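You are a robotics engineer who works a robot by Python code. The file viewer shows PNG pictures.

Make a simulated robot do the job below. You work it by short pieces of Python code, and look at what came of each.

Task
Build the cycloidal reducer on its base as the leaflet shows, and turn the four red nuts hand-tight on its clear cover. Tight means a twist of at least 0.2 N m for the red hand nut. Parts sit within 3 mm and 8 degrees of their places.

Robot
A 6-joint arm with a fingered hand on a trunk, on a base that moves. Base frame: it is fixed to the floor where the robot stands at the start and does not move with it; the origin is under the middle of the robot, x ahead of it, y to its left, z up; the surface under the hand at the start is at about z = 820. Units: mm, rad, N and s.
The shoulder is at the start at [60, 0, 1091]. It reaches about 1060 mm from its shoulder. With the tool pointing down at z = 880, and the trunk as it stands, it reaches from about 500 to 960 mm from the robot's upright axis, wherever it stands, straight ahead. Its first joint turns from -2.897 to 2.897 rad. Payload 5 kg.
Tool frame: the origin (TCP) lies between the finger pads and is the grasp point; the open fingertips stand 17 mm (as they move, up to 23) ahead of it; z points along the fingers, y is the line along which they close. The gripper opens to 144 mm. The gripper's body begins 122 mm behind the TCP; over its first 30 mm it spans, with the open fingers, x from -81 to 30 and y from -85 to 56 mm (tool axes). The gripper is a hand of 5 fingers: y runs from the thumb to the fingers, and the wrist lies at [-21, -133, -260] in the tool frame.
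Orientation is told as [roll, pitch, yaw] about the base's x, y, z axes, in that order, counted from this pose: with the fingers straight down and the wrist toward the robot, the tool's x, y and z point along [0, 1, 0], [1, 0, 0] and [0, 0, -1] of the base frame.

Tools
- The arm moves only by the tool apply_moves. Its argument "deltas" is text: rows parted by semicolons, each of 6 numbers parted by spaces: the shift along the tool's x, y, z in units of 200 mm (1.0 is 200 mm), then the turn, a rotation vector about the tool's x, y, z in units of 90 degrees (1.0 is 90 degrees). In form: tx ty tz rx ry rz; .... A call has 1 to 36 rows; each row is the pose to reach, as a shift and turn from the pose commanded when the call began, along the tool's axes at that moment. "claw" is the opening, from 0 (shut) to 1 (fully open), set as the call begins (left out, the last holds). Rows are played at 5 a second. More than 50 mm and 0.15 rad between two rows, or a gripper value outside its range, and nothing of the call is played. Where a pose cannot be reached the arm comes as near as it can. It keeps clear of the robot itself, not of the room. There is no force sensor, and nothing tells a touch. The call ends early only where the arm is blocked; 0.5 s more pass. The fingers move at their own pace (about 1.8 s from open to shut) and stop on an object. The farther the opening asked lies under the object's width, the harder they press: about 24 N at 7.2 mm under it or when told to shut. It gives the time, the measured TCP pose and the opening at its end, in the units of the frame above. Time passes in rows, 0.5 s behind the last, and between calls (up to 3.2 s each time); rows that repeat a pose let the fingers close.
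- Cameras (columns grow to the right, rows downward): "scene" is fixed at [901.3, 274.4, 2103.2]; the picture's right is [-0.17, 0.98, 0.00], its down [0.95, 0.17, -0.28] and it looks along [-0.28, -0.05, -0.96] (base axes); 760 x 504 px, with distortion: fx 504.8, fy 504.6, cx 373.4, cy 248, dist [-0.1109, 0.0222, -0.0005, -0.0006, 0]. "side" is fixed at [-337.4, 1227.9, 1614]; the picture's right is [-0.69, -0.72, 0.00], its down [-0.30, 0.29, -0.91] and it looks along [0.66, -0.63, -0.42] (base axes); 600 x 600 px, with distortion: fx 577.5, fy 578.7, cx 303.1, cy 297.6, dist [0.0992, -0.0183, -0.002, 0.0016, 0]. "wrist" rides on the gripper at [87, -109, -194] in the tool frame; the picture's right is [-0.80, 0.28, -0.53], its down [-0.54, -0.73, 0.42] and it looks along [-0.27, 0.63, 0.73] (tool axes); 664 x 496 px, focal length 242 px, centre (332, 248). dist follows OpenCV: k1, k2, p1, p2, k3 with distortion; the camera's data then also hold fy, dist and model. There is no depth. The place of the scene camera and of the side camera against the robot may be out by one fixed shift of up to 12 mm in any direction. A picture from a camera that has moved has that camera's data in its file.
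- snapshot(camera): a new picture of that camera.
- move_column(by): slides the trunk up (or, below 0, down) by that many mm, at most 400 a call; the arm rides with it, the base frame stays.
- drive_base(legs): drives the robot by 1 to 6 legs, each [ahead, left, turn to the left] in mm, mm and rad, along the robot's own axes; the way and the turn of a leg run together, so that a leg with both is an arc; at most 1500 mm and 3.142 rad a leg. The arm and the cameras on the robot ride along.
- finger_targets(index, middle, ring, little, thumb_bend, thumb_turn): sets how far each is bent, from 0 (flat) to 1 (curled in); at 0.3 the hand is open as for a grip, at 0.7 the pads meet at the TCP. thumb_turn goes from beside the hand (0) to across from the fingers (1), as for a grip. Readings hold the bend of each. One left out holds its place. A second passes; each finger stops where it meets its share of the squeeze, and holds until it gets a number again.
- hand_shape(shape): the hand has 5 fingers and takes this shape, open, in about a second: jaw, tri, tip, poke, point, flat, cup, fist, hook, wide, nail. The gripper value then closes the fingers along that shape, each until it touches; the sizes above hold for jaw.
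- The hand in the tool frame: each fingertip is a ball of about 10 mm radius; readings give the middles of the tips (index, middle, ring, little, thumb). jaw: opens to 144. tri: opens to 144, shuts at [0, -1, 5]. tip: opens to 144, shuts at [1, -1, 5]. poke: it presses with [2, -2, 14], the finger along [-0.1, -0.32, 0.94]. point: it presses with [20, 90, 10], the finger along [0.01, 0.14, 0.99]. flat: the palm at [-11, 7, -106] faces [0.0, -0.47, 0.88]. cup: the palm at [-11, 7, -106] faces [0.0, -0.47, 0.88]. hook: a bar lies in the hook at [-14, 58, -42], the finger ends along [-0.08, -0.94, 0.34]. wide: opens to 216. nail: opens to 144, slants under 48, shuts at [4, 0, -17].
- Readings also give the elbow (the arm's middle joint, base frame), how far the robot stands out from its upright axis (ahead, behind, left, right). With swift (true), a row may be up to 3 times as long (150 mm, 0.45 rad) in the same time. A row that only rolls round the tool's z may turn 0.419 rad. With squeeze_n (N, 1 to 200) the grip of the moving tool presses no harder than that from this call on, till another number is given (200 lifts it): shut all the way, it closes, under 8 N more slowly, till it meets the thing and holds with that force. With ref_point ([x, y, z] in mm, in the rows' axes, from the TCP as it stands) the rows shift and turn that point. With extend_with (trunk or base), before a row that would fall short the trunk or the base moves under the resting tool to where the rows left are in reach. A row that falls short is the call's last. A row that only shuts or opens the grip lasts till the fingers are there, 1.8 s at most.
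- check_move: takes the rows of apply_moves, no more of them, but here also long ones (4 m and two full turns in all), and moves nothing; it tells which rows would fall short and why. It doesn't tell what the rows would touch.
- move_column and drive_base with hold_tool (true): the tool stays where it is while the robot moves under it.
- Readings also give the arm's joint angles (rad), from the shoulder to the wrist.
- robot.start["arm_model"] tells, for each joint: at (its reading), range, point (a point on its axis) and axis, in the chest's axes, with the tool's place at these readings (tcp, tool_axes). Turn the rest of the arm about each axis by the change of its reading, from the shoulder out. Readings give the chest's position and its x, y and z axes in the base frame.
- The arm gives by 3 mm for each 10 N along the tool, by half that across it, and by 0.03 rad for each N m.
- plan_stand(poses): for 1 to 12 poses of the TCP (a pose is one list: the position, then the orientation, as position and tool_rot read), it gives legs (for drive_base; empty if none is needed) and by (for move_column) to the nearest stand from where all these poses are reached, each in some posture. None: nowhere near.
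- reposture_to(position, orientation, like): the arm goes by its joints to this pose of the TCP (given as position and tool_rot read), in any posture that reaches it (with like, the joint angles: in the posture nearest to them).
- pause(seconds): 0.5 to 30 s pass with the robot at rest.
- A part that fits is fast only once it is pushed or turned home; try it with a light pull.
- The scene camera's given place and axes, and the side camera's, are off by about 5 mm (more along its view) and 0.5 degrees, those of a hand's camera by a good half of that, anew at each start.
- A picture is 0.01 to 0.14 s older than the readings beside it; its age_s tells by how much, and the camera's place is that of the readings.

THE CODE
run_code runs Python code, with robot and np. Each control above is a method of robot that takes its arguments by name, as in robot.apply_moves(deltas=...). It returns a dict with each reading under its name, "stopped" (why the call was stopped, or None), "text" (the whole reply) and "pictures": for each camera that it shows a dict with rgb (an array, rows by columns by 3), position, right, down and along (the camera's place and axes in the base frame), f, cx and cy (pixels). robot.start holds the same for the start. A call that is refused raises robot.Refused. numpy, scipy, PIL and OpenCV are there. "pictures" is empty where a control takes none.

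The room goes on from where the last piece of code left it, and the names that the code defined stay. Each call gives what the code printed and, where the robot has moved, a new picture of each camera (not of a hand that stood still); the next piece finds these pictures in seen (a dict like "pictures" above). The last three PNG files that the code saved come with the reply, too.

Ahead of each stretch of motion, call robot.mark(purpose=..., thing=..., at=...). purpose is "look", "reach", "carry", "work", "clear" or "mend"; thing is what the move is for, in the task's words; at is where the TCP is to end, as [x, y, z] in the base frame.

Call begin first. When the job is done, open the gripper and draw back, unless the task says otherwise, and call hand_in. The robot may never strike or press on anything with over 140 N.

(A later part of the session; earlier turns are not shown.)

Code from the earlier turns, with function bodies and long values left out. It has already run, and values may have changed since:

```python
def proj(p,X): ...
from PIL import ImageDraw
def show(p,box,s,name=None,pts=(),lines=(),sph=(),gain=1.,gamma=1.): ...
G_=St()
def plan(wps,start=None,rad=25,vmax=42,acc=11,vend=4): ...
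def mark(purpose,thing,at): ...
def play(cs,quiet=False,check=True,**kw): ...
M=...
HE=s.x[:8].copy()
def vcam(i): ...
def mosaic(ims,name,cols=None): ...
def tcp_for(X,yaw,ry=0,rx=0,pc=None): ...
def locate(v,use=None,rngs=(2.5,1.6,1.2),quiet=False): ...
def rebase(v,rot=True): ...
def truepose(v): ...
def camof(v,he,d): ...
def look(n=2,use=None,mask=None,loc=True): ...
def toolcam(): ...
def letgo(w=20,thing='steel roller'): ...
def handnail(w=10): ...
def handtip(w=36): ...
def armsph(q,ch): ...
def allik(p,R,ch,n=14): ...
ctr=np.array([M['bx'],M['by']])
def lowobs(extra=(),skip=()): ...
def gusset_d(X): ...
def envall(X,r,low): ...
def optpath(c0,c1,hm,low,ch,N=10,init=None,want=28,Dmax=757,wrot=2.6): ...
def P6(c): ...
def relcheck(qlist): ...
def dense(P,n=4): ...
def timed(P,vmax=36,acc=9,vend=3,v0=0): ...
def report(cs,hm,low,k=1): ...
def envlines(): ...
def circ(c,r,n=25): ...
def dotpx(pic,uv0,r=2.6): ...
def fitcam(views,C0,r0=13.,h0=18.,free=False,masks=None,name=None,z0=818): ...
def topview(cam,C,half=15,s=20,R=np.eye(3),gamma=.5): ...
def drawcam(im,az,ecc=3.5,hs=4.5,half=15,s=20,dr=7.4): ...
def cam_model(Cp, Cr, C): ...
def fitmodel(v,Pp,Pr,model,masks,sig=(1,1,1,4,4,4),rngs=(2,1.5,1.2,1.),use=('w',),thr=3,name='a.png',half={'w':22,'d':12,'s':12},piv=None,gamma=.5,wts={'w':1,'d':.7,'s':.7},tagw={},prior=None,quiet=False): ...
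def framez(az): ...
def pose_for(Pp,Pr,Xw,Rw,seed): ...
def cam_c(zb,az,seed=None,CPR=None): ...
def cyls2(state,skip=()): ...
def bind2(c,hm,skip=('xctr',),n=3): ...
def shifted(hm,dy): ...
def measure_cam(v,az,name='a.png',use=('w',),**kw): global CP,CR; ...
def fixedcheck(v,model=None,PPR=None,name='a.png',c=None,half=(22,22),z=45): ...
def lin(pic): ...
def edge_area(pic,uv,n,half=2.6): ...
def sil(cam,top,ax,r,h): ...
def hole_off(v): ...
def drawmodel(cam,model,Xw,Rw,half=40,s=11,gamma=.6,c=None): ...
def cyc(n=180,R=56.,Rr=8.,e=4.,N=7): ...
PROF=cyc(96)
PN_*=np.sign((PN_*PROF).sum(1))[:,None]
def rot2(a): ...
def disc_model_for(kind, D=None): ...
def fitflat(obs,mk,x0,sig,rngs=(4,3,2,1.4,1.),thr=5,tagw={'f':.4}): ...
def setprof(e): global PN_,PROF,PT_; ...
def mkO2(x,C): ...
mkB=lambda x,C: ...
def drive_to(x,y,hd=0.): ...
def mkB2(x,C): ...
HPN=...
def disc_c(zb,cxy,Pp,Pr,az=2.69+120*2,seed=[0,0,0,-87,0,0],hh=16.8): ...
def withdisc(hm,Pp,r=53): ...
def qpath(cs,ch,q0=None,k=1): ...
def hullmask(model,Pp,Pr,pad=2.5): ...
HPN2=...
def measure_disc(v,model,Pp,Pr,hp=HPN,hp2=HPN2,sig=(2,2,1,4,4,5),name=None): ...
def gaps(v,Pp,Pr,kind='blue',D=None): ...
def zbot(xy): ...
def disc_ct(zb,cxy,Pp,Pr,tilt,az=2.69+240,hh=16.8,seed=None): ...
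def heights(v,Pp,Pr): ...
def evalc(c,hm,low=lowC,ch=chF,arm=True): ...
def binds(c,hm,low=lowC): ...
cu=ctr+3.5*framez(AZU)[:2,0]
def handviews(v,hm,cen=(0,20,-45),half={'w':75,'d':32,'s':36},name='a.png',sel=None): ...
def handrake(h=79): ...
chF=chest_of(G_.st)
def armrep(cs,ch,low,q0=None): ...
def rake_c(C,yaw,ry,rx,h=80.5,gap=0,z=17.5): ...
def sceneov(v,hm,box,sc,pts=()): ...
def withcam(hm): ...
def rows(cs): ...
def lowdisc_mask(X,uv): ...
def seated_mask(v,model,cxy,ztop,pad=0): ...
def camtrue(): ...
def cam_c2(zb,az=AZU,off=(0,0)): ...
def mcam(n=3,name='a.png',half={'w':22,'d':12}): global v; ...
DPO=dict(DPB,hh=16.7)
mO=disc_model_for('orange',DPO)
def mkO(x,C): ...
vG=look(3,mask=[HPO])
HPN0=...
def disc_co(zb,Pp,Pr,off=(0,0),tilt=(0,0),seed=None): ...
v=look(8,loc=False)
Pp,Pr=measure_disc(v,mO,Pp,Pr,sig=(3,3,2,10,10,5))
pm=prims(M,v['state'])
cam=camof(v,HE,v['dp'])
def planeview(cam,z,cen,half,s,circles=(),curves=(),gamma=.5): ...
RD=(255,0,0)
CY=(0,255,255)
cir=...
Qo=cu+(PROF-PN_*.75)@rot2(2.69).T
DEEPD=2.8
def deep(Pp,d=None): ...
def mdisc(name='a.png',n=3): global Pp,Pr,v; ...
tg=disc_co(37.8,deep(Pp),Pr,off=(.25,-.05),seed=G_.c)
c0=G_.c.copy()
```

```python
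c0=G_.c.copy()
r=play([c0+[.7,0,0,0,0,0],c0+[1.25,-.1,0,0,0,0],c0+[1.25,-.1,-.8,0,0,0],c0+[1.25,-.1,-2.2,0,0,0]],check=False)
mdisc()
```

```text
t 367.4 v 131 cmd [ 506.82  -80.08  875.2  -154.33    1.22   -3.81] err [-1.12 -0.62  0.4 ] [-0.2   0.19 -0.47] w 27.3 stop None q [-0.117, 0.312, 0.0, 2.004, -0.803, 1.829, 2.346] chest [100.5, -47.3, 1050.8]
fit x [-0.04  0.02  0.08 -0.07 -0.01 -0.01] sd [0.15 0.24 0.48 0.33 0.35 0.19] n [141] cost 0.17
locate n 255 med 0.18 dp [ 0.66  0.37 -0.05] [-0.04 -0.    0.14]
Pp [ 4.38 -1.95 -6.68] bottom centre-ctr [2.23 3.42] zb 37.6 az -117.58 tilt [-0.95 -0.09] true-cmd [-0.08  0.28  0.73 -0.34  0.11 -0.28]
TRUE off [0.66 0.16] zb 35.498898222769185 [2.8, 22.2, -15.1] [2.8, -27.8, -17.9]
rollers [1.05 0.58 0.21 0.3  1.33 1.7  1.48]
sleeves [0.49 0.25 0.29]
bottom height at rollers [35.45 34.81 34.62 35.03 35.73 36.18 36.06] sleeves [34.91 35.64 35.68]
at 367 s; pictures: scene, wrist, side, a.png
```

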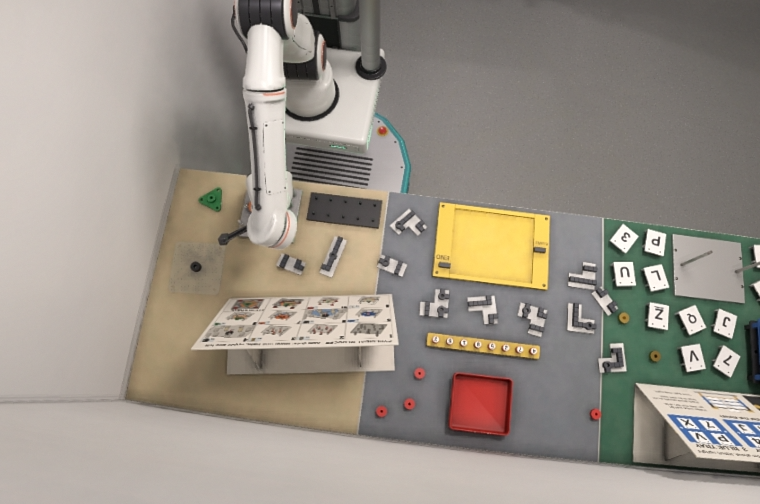

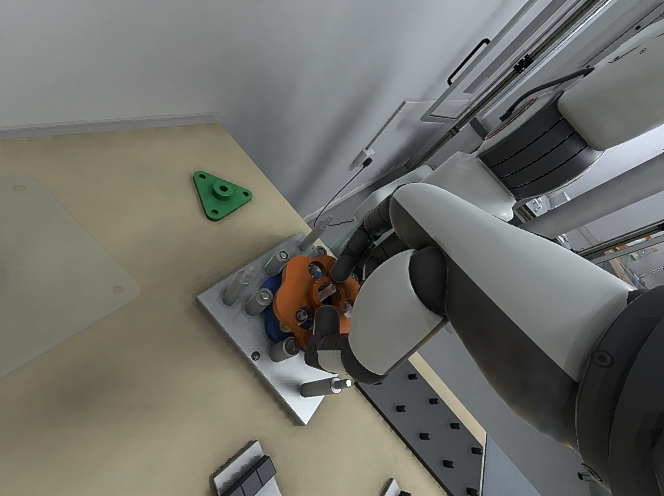

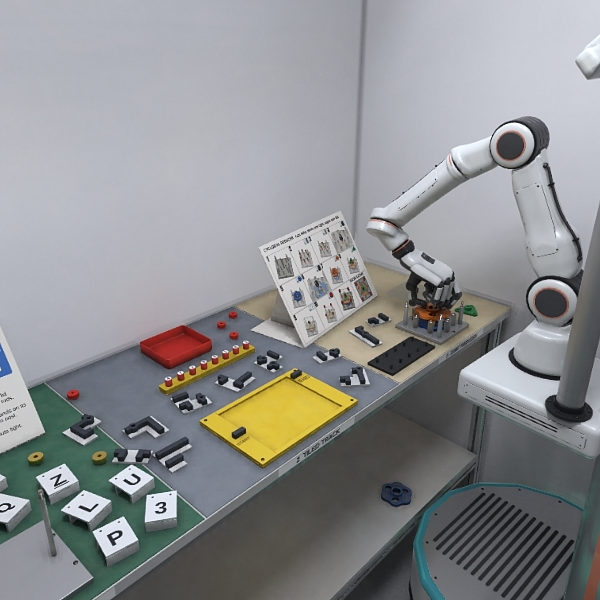

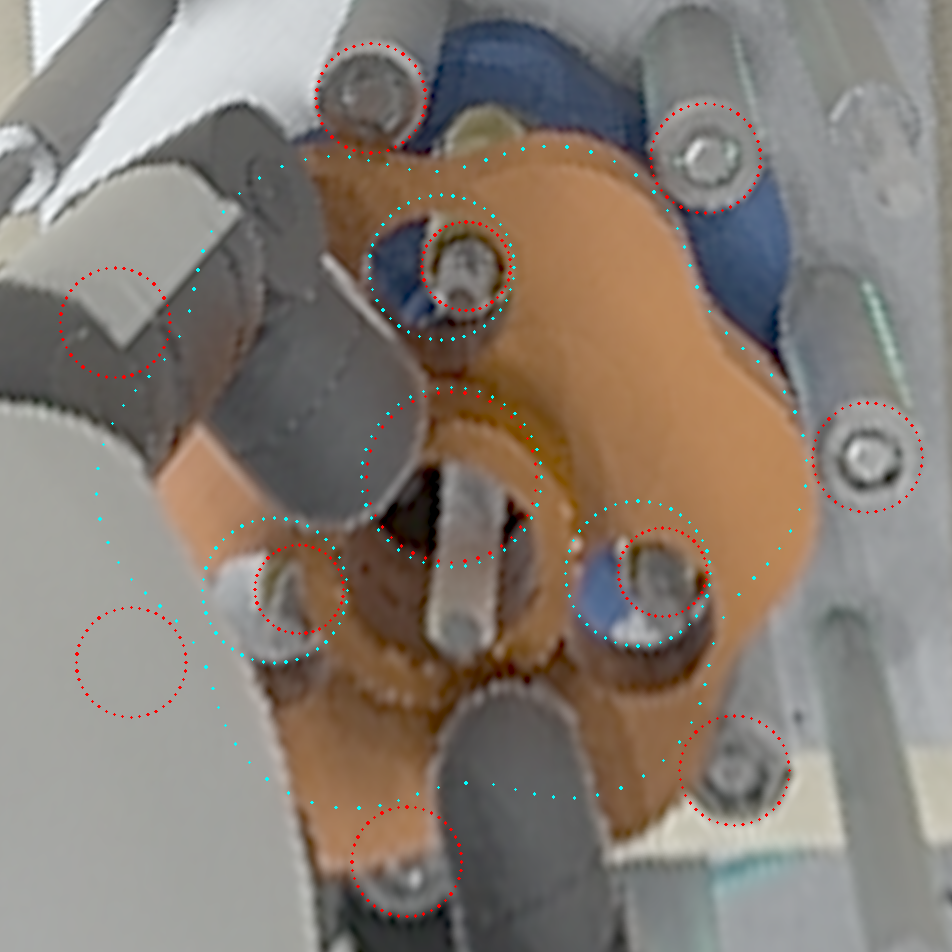

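```python
c0=G_.c.copy()
r=play([c0+[-.5,-.15,-.5,0,0,0],c0+[-.6,-.15,-1.7,0,0,0],c0+[-.6,-.15,-3,0,0,0]],check=False)
mdisc()
```

```text
t 368.2 v 132 cmd [ 506.22  -80.23  872.2  -154.33    1.22   -3.81] err [-0.42 -1.17  3.5 ] [-0.2   0.19 -0.47] w 27.4 stop None q [-0.117, 0.314, 0.0, 2.005, -0.801, 1.824, 2.347] chest [100.3, -47.2, 1050.8]
fit x [-0.1   0.13  0.2  -0.09  0.03 -0.15] sd [0.16 0.23 0.46 0.34 0.4  0.21] n [140] cost 0.18
locate n 255 med 0.17 dp [ 0.27  0.61 -0.56] [-0.07 -0.02  0.1 ]
Pp [ 4.88 -2.63 -7.72] bottom centre-ctr [2.35 2.98] zb 37.6 az -117.34 tilt [-3.34  1.03] true-cmd [ 0.46 -0.24  2.75 -0.31  0.14 -0.27]
TRUE off [ 0.78 -0.29] zb 35.55420127463799 [3.7, 22.0, -16.9] [2.8, -27.8, -17.9]
rollers [0.62 0.27 0.16 0.61 1.74 1.7  1.16]
sleeves [0.78 0.75 0.75]
bottom height at rollers [34.44 32.65 32.96 35.13 37.53 38.35 36.97] sleeves [33.71 36.83 35.76]
at 368 s; pictures: scene, wrist, side, a.png
```

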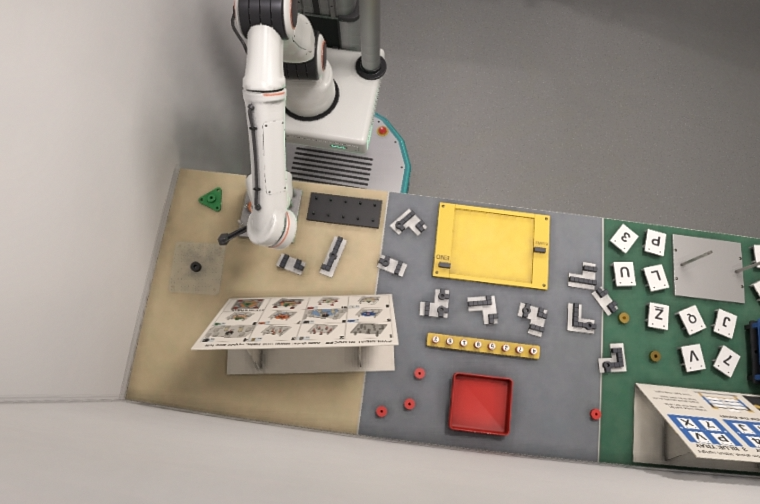

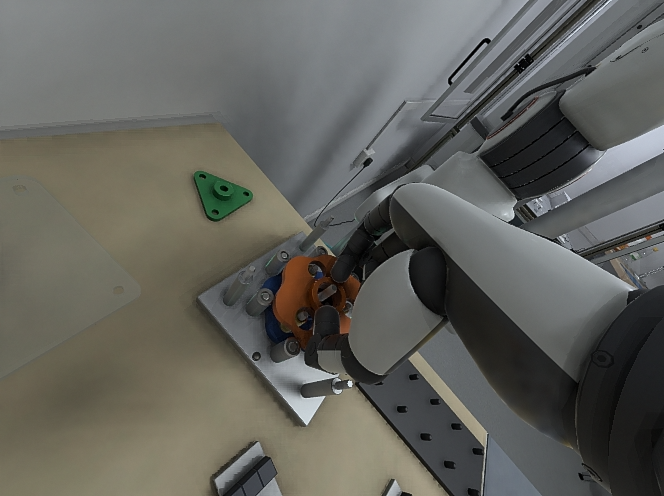

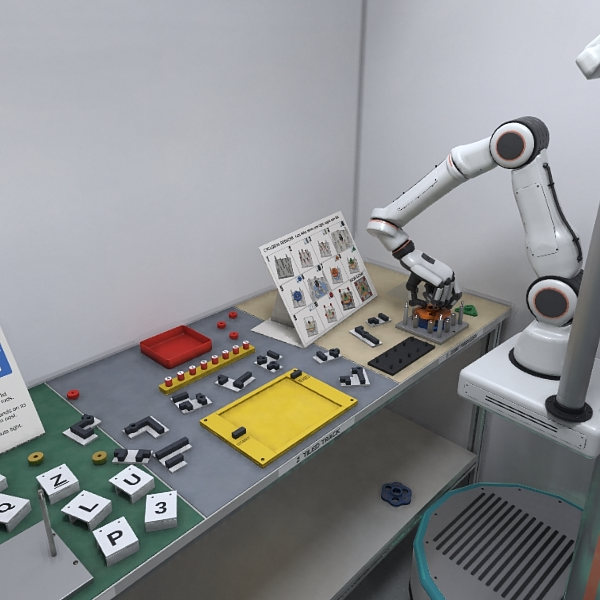

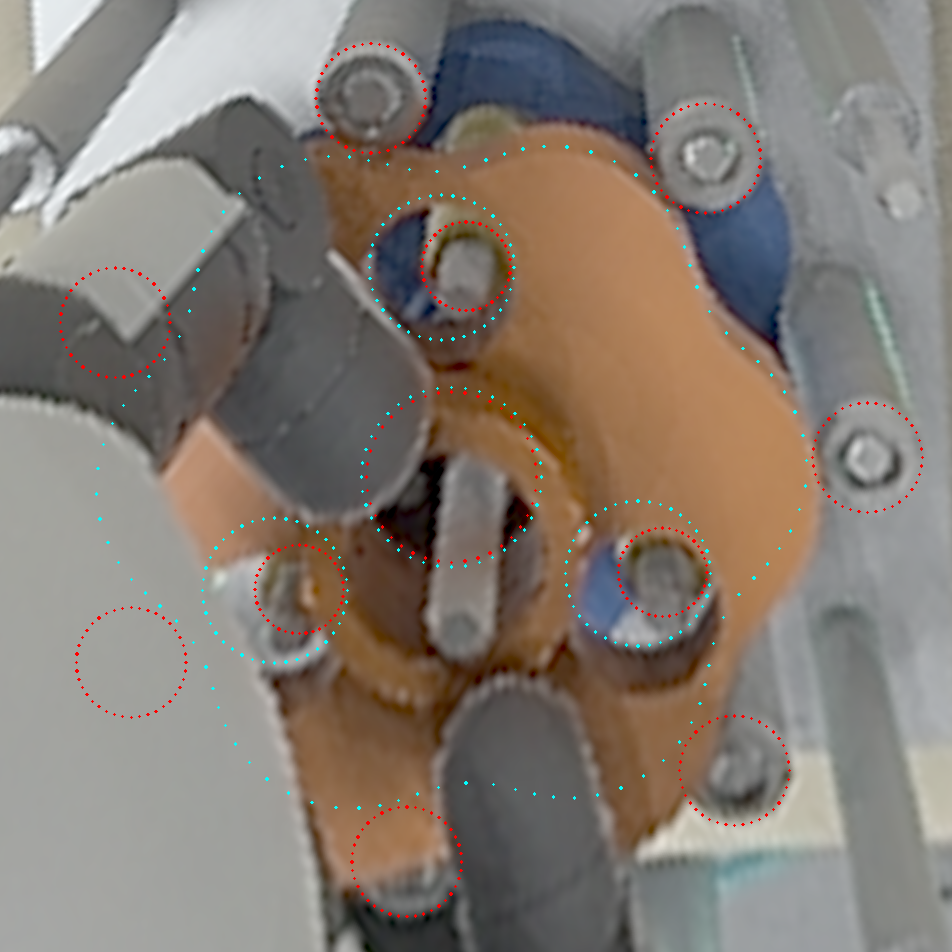

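```python
c0=G_.c.copy()
r=play([c0+[0,0,1.8,0,0,0],c0+[-.5,.15,2,0,0,0],c0+[-1.1,.3,2,0,0,0],c0+[-1.1,.3,1.2,0,0,0]],check=False)
mdisc()
```

```text
t 369.3 v 133 cmd [ 505.12  -79.93  873.4  -154.33    1.22   -3.81] err [-1.42 -0.17  0.3 ] [-0.2   0.19 -0.47] w 27.1 stop None q [-0.119, 0.312, 0.0, 2.011, -0.798, 1.819, 2.353] chest [100.5, -47.3, 1050.7]
fit x [-0.05  0.09  0.15 -0.02 -0.03 -0.03] sd [0.16 0.24 0.49 0.32 0.37 0.19] n [141] cost 0.16
locate n 261 med 0.15 dp [ 0.4  -0.06  0.37] [-0.03 -0.    0.11]
Pp [ 4.88 -2.07 -6.8 ] bottom centre-ctr [0.73 3.55] zb 35.3 az -117.16 tilt [-1.9   2.06] true-cmd [ 0.08  0.02  0.15 -0.29  0.13 -0.24]
TRUE off [-0.84  0.27] zb 33.259175089626865 [2.7, 22.7, -16.4] [2.8, -27.8, -17.9]
rollers [1.28 1.76 1.88 1.27 0.13 0.15 0.66]
sleeves [0.02 0.19 0.18]
bottom height at rollers [31.19 30.69 31.92 33.96 35.27 34.86 33.05] sleeves [32.05 34.44 32.49]
at 369 s; pictures: scene, wrist, side, a.png
```

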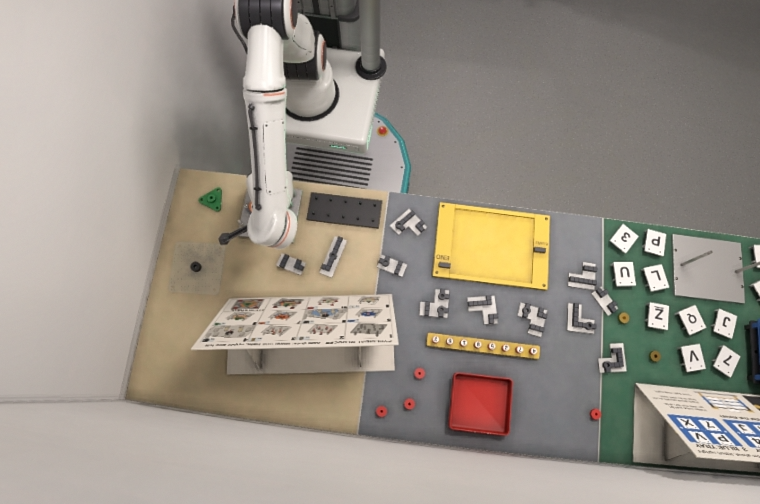

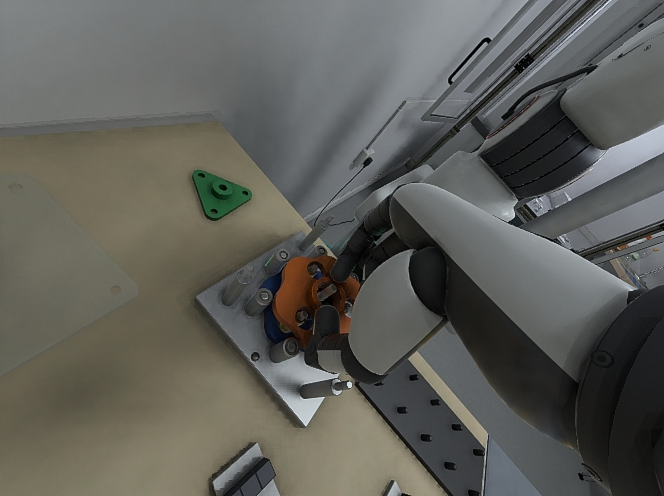

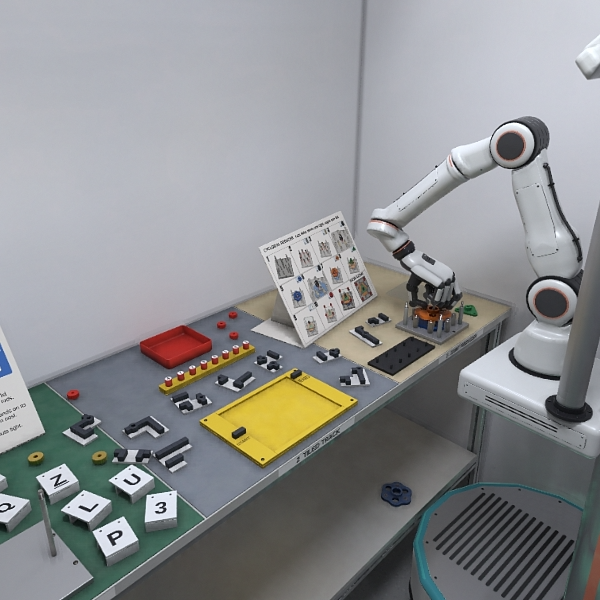

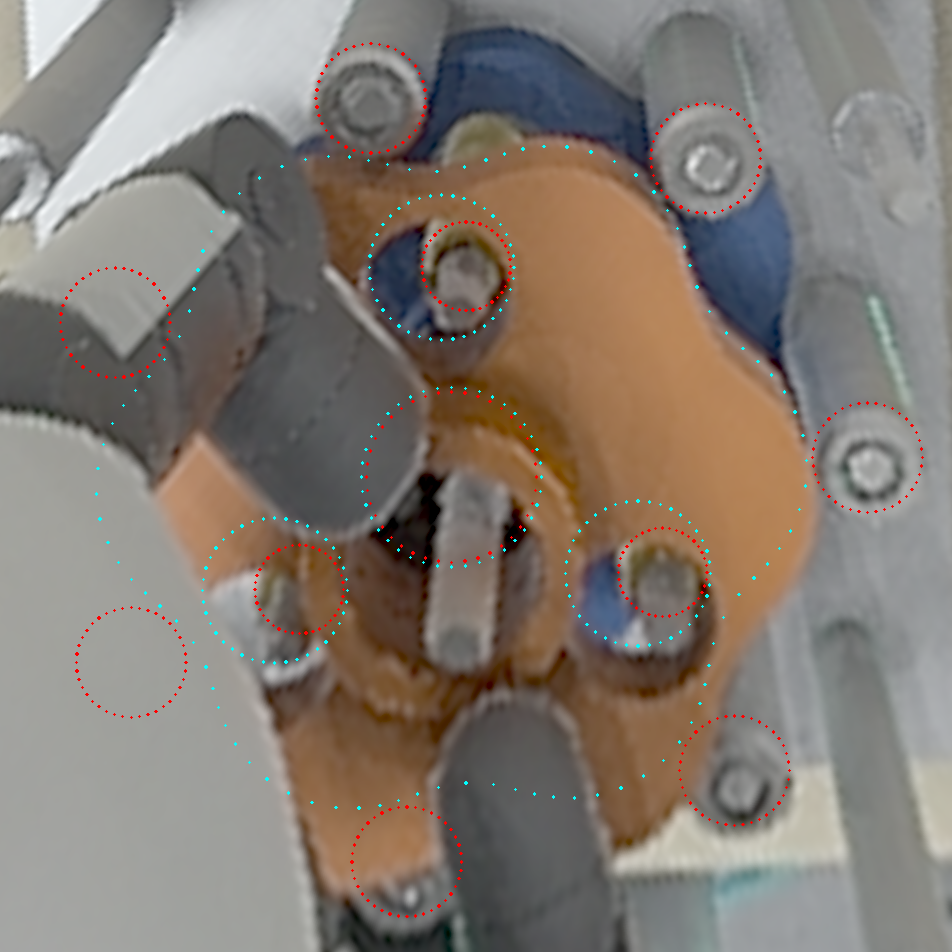

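```python
c0=G_.c.copy()
r=play([c0+[.4,-.3,0,0,0,0],c0+[.5,-.35,-1.2,0,0,0],c0+[.5,-.35,-3,0,0,0],c0+[.5,-.35,-6,0,0,0]],check=False)
mdisc()
```

```text
t 370.4 v 134 cmd [ 505.62  -80.28  867.4  -154.33    1.22   -3.81] err [-0.82 -0.12  0.1 ] [-0.17  0.14 -0.47] w 26.8 stop None q [-0.115, 0.323, 0.0, 2.012, -0.792, 1.803, 2.36] chest [100.5, -47.3, 1050.7]
fit x [ 0.01  0.02  0.02 -0.04 -0.09  0.03] sd [0.17 0.24 0.49 0.32 0.39 0.2 ] n [139] cost 0.18
locate n 240 med 0.17 dp [0.55 0.28 0.37] [-0.03  0.    0.08]
Pp [ 5.02 -1.99 -6.5 ] bottom centre-ctr [1.13 2.85] zb 29.7 az -117.36 tilt [-2.28  3.18] true-cmd [ 0.11 -0.48  0.78 -0.34  0.12 -0.23]
TRUE off [-0.44 -0.43] zb 27.6183617737546 [2.7, 22.7, -16.4] [2.8, -27.8, -17.9]
rollers [0.6  0.98 1.31 1.55 1.   0.42 0.33]
sleeves [0.87 0.97 0.88]
bottom height at rollers [24.57 24.21 26.2  29.03 30.58 29.68 27.  ] sleeves [26.21 29.37 26.39]
at 370 s; pictures: scene, wrist, side, a.png
```

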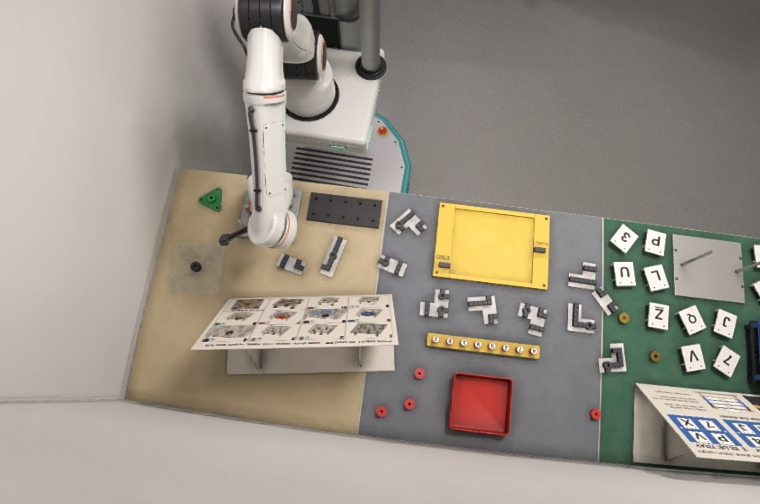

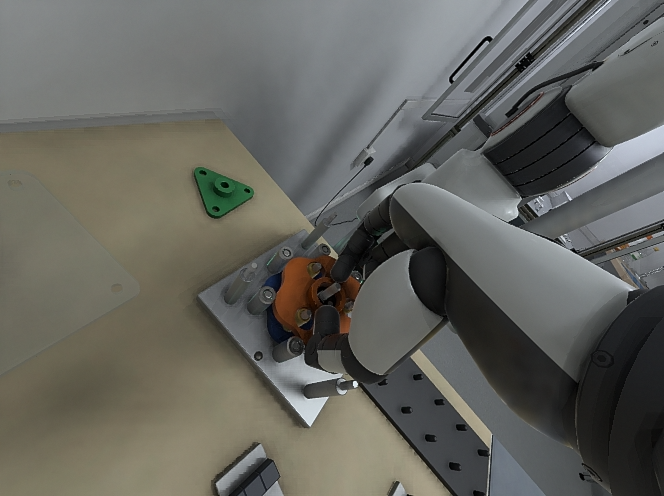

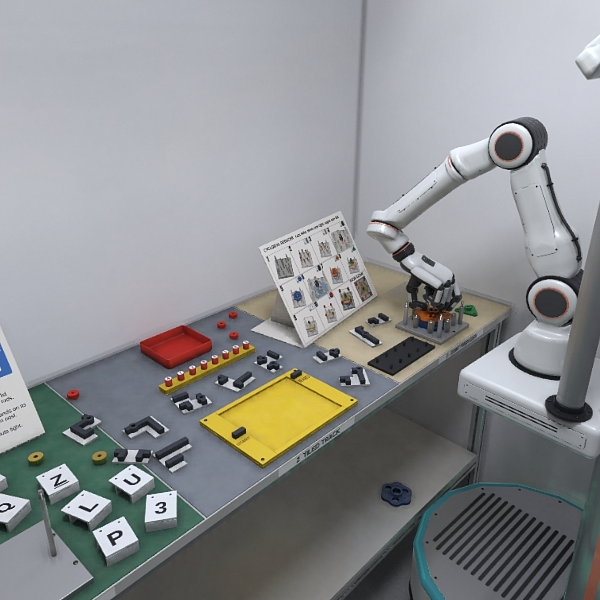

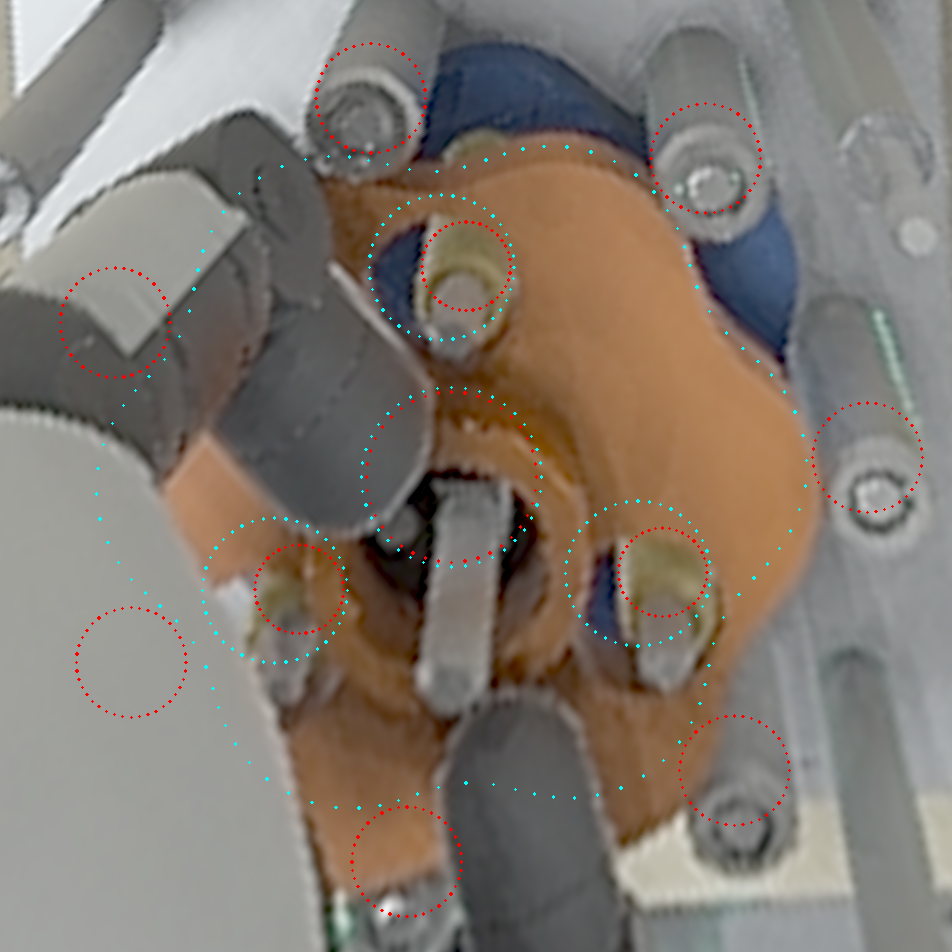

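```python
c0=G_.c.copy()
for dz in (0,3,5): print(dz,bind2(c0+[0,0,-dz,0,0,0],handnail(30),skip=('xctr','xcam','xcam2')),bind2(c0+[0,0,-dz,0,0,0],handnail(37),skip=('xctr','xcam','xcam2')))
r=play([c0+[.1,.1,-2,0,0,0],c0+[.2,.2,-4,0,0,0]],check=False)
letgo(36,'orange disc');print(G_.st['fingertips'][0],G_.st['fingertips'][4])
v=look(3,loc=False)
v['mask']=[HPN2,hullmask(mO,Pp+[0,0,7],Pr,5)];locate(v)
p,R=truepose(v)
Ps,Rs=fitmodel(v,R.T@(np.r_[cu,M['bz']+35.5]-p),R.T@framez(2.69),mO,{'w':[HPN0]},sig=(2,2,2,3,3,3),rngs=(2,1.5,1.),half={'w':60,'d':30})
print((p+R@deep(Ps))-np.r_[cu,M['bz']+16.7],np.degrees((R@Rs)[:2,2]))
```

```text
0 [('pin0', 5.5, 13), ('post0', 7.9, 19), ('stud0', 8.6, 19)] [('pin0', 5.9, 13), ('post0', 7.6, 19), ('stud0', 8.3, 20)]
3 [('pin0', 3.5, 13), ('outS0', 6.4, 13), ('post0', 6.8, 19)] [('pin0', 4.0, 13), ('post0', 6.5, 19), ('outS0', 6.6, 13)]
5 [('pin0', 2.4, 13), ('outS0', 4.8, 13), ('post0', 6.2, 19)] [('pin0', 2.9, 13), ('outS0', 5.0, 13), ('post0', 5.9, 19)]
t 371.2 v 135 cmd [ 505.82  -80.08  863.4  -154.33    1.22   -3.81] err [-1.62 -0.22  0.9 ] [-0.12  0.17 -0.36] w 26.8 stop None q [-0.117, 0.33, 0.0, 2.014, -0.785, 1.789, 2.37] chest [100.5, -47.3, 1050.7]
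t 372.7 v 135 cmd [ 505.82  -80.08  863.4  -154.33    1.22   -3.81] err [-1.72 -0.12  1.1 ] [-0.12  0.17 -0.36] w 36.0 stop None q [-0.117, 0.33, 0.0, 2.014, -0.785, 1.791, 2.368] chest [100.5, -47.3, 1050.7]
[3.0, 28.9, -15.6] [2.7, -28.8, -17.9]
locate n 233 med 0.17 dp [ 0.65 -0.01 -0.1 ] [-0.05 -0.01  0.08]
fit x [ 0.66 -0.58 -1.27  0.33 -0.4   0.07] sd [0.16 0.24 0.48 0.29 0.34 0.21] n [150] cost 0.21
[-0.84 -0.05 17.84] [0.13 0.5 ]
at 373 s; pictures: scene, wrist, side, a.png
```

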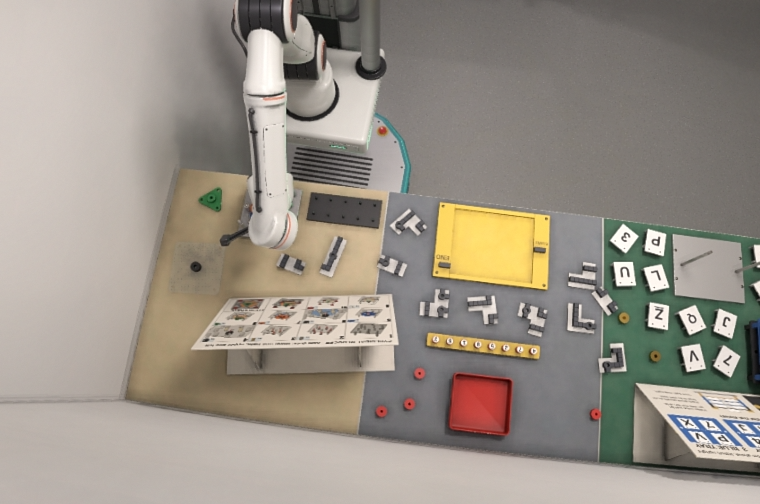

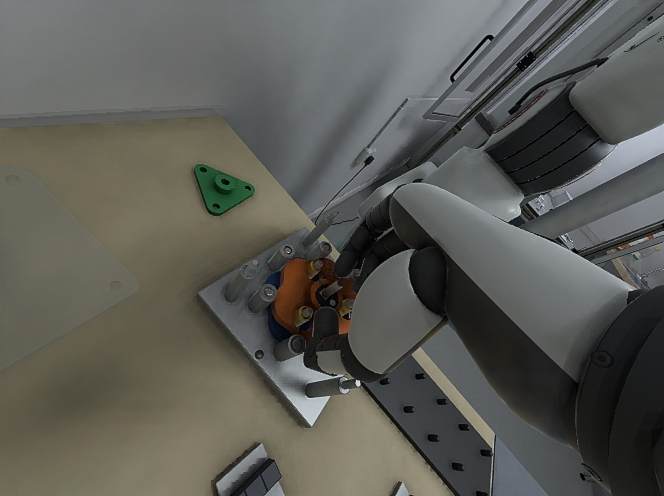

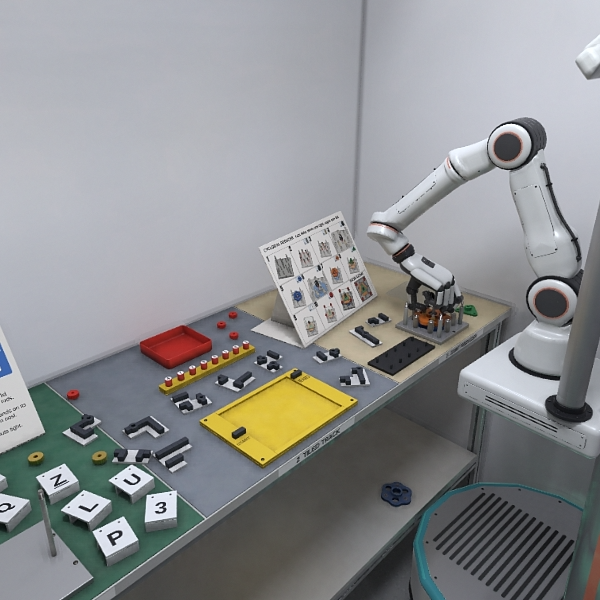

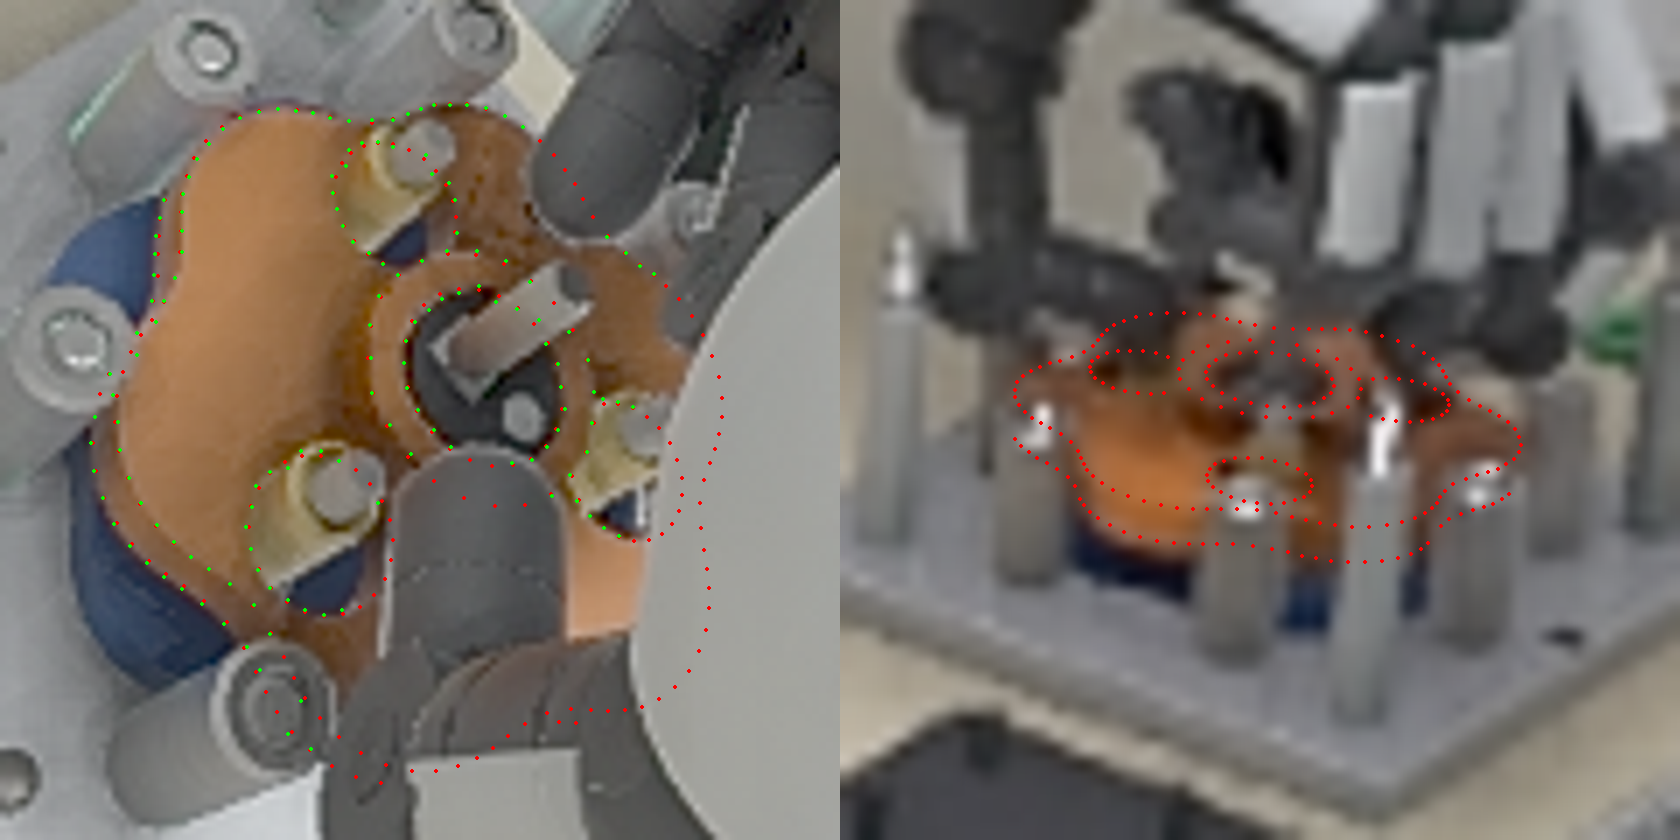

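```python
L=[(i,vv) for i,vv in enumerate(G_.views) if i>=98 and 'ms' in vv]
print([(i,vv['c'][2].round(),vv['c'][3].round()) for i,vv in L])
GI=[i for i,vv in L if i in (100,122)]
def gcrop(i,X,half=36,s=8):
    cam=vcam(i);c0=proj(cam,np.array(X,float)).round().astype(int);return show(G_.views[i]['w'],(c0[0]-half,c0[1]-half,c0[0]+half,c0[1]+half),s,gamma=.55)
mosaic([gcrop(i,[498,-253,825]) for i in (vG['i'],121,v['i'])],'a.png')
mosaic([topview(vcam(i),[498,-253,822],half=45,s=7) for i in (vG['i'],121,v['i'])],'b.png')
```

```text
[(100, np.float64(920.0), np.float64(-86.0)), (101, np.float64(883.0), np.float64(-83.0)), (102, np.float64(877.0), np.float64(-85.0)), (103, np.float64(871.0), np.float64(-85.0)), (104, np.float64(868.0), np.float64(-85.0)), (105, np.float64(865.0), np.float64(-85.0)), (116, np.float64(920.0), np.float64(-140.0)), (117, np.float64(920.0), np.float64(-140.0)), (118, np.float64(915.0), np.float64(-141.0)), (119, np.float64(907.0), np.float64(-141.0)), (120, np.float64(881.0), np.float64(-141.0)), (121, np.float64(881.0), np.float64(-141.0)), (122, np.float64(952.0), np.float64(-128.0)), (126, np.float64(920.0), np.float64(-154.0)), (127, np.float64(880.0), np.float64(-153.0)), (128, np.float64(873.0), np.float64(-152.0)), (129, np.float64(873.0), np.float64(-152.0)), (130, np.float64(879.0), np.float64(-153.0)), (131, np.float64(877.0), np.float64(-154.0)), (132, np.float64(875.0), np.float64(-154.0)), (133, np.float64(872.0), np.float64(-154.0)), (134, np.float64(873.0), np.float64(-154.0)), (135, np.float64(867.0), np.float64(-154.0)), (136, np.float64(863.0), np.float64(-154.0))]
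at 373 s; pictures: a.png, b.png
```

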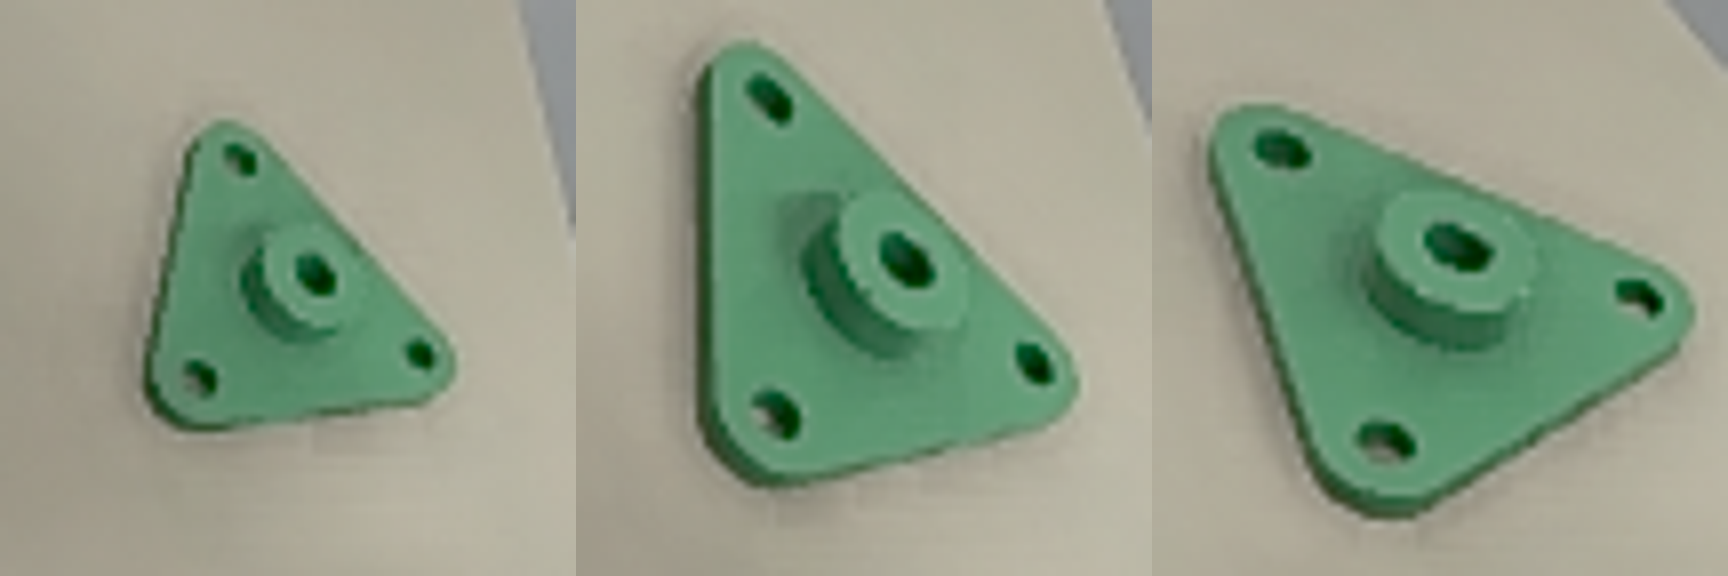

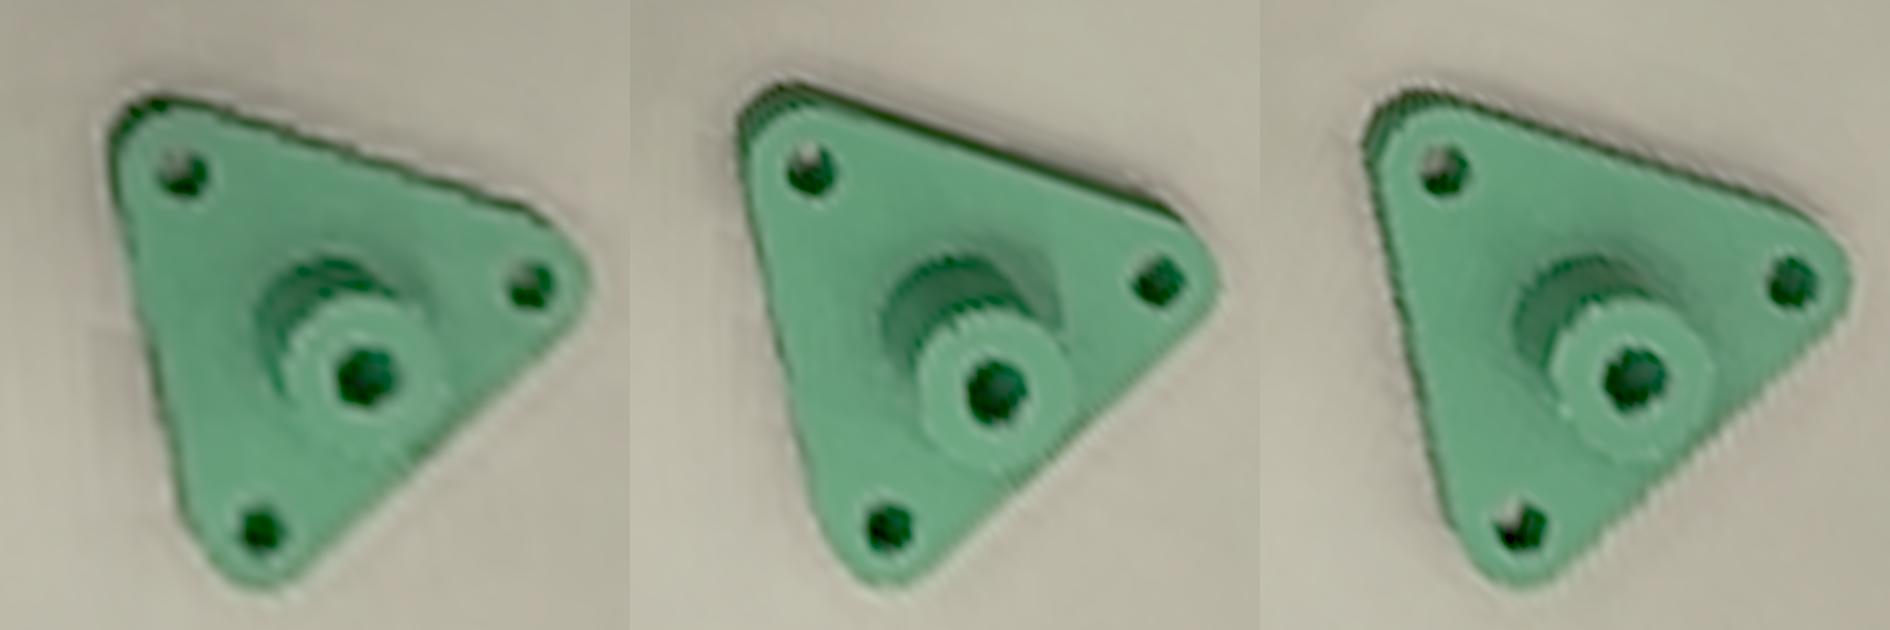

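```python
def green_model_for(D):
    # origin: hub top centre; u toward hole 0; third axis down
    def model(Pp,Pr,C):
        Cl=(C-Pp)@Pr;X=[];T=[];tag=[];zt=D['hh']
        Q=[];N=[]
        for j in range(3):
            a0=j*2*np.pi/3;c_=D['R']*np.array([np.cos(a0),np.sin(a0)]);c2=D['R']*np.array([np.cos(a0+2*np.pi/3),np.sin(a0+2*np.pi/3)])
            for a in a0+np.linspace(-1,1,9)*np.pi/3: n=np.array([np.cos(a),np.sin(a)]);Q.append(c_+D['rc']*n);N.append(n)
            for t in np.linspace(0,1,15)[1:-1]: Q.append(c_+(c2-c_)*t+D['rc']*n);N.append(n)
        Q=np.array(Q);N=np.array(N);Tt=np.c_[-N[:,1],N[:,0]]
        def add(xy,z,tt,tg): X.append(np.c_[xy,np.full(len(xy),z)]);T.append(np.c_[tt,np.zeros(len(xy))]);tag.extend(tg)
        def hid(xy,z):
            s=np.linspace(0,1,8)[:,None,None];k=z/(z-Cl[2]);P=xy[None]+(Cl[:2]-xy)[None]*k*s;return (np.linalg.norm(P,axis=-1)<D['hub']+1.2).any(0)
        fc=lambda Q,N:((Cl[:2]-Q)*N).sum(1)/np.linalg.norm(Cl[:2]-Q,axis=1)
        face=fc(Q,N)
        add(Q,zt,Tt,np.where(hid(Q,zt),'x',np.where(face<-.05,'o',np.where(face>.5,'f','x'))));add(Q,zt+D['th'],Tt,np.where(face>.15,'b','x'))
        a=np.linspace(0,2*np.pi,12,endpoint=False);U=np.c_[np.cos(a),np.sin(a)];V=np.c_[-np.sin(a),np.cos(a)]
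        for j in range(3):
            xy=D['R']*np.array([np.cos(j*2*np.pi/3),np.sin(j*2*np.pi/3)])+D['hr']*U;add(xy,zt,V,np.where(hid(xy,zt),'x','h'))
        add(D['bore']*U,0,V,['i']*12)
        a=np.linspace(0,2*np.pi,24,endpoint=False);U=np.c_[np.cos(a),np.sin(a)];V=np.c_[-np.sin(a),np.cos(a)];f=fc(D['hub']*U,U)
        add(D['hub']*U,0,V,np.where(f>.3,'u','x'));add(D['hub']*U,zt,V,np.where(f>.4,'v','x'))
        return Pp+np.vstack(X)@Pr.T,np.vstack(T)@Pr.T,np.array(tag)
    return model
KG=['hh','th','rc','hr','hub','bore','R']
def mkG(x,C): return green_model_for(dict(zip(KG,x[4:])))(np.array([x[0],x[1],x[3]+x[4]]),framez(x[2]),C)
gi=(101,116,121,122,126,136)
obs=[(vcam(i),G_.views[i]['w'],[],1) for i in gi]
xg=fitflat(obs,mkG,[497.9,-254.5,42.5,822.5,10,5,9.5,4,11.5,4.6,30],[5,5,5,3,3,2,2,1,2,1,1],rngs=(2.5,2,1.4,1.),thr=4)
DG=dict(zip(KG,xg[4:]));mG=green_model_for(DG)
mosaic([drawmodel(vcam(i),mG,[xg[0],xg[1],xg[3]+xg[4]],framez(xg[2]),half=36,s=8) for i in (101,121,136)],'a.png')
```

```text
fit [ 496.62 -254.05   42.16  822.71    9.91    5.77    8.9     3.58   10.61    4.3    29.97] med 0.39 [111, 148, 151, 136, 141, 137]
at 373 s; pictures: a.png
```

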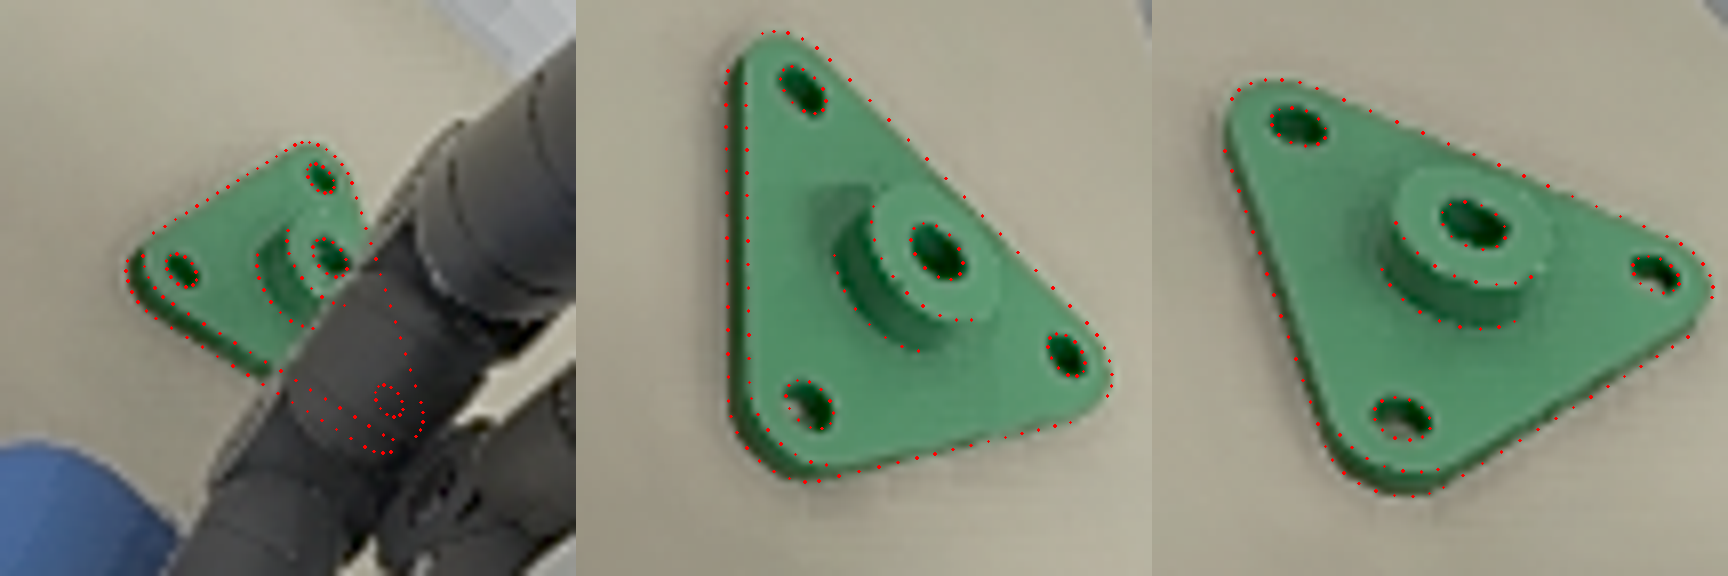

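```python
GR=xg[:2].copy();zGt=xg[3]+xg[4]
cg=tcp_for(np.r_[GR,zGt],-125,0,0,np.array([3.3,-1.8,-8.8]));print(cg)
lowG=lowobs(skip=('c1','c2','orange','green'))
c0=G_.c.copy();mark('clear','orange disc',c0+[0,0,60,0,0,0])
cs=plan([c0+[0,0,62,0,0,2],[500,-215,925,-130,0,0],cg+[0,0,45,0,0,0],cg+[0,0,12,0,0,0]],rad=[28,50,25],vmax=36,acc=9,vend=3)
hn=handnail(36);print(len(cs));report(cs,hn,lowG);print([bind2(c,hn,n=1)[0][1] for c in cs]);Q=armrep(cs,chF,lowG)
print(robot.check_move(deltas=rows(cs))['text'])
```

```text
[ 492.89 -253.63  823.82 -125.      0.      0.  ]
16
[-17, -1, 18, 31, 37, 37, 38, 38, 39, 37, 36, 32, 31, 33, 28, 22] steps [27.22  0.09]
[8.3, 12.6, 26.9, 40.6, 41.5, 38.5, 43.3, 41.1, 40.6, 39.2, 38.5, 38.7, 43.5, 41.6, 39.0, 38.4]
arm [203, 214, 228, 239, 249, 258, 265, 256, 240, 226, 215, 205, 197, 193, 192, 192]
max dq [0.05 0.04 0.   0.03 0.04 0.08 0.07] min [-0.12  0.08  0.    2.   -1.03  1.27  1.93] max [ 0.21  0.32  0.    2.25 -0.79  1.91  2.35]
every row is in reach
fingertips at the last pose, as now bent (base frame): [[477.0, -280.0, 852.0], [484.0, -243.0, 903.0], [468.0, -226.0, 915.0], [456.0, -215.0, 924.0], [510.0, -233.0, 854.0]]
at 373 s; pictures: scene, wrist, side
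```

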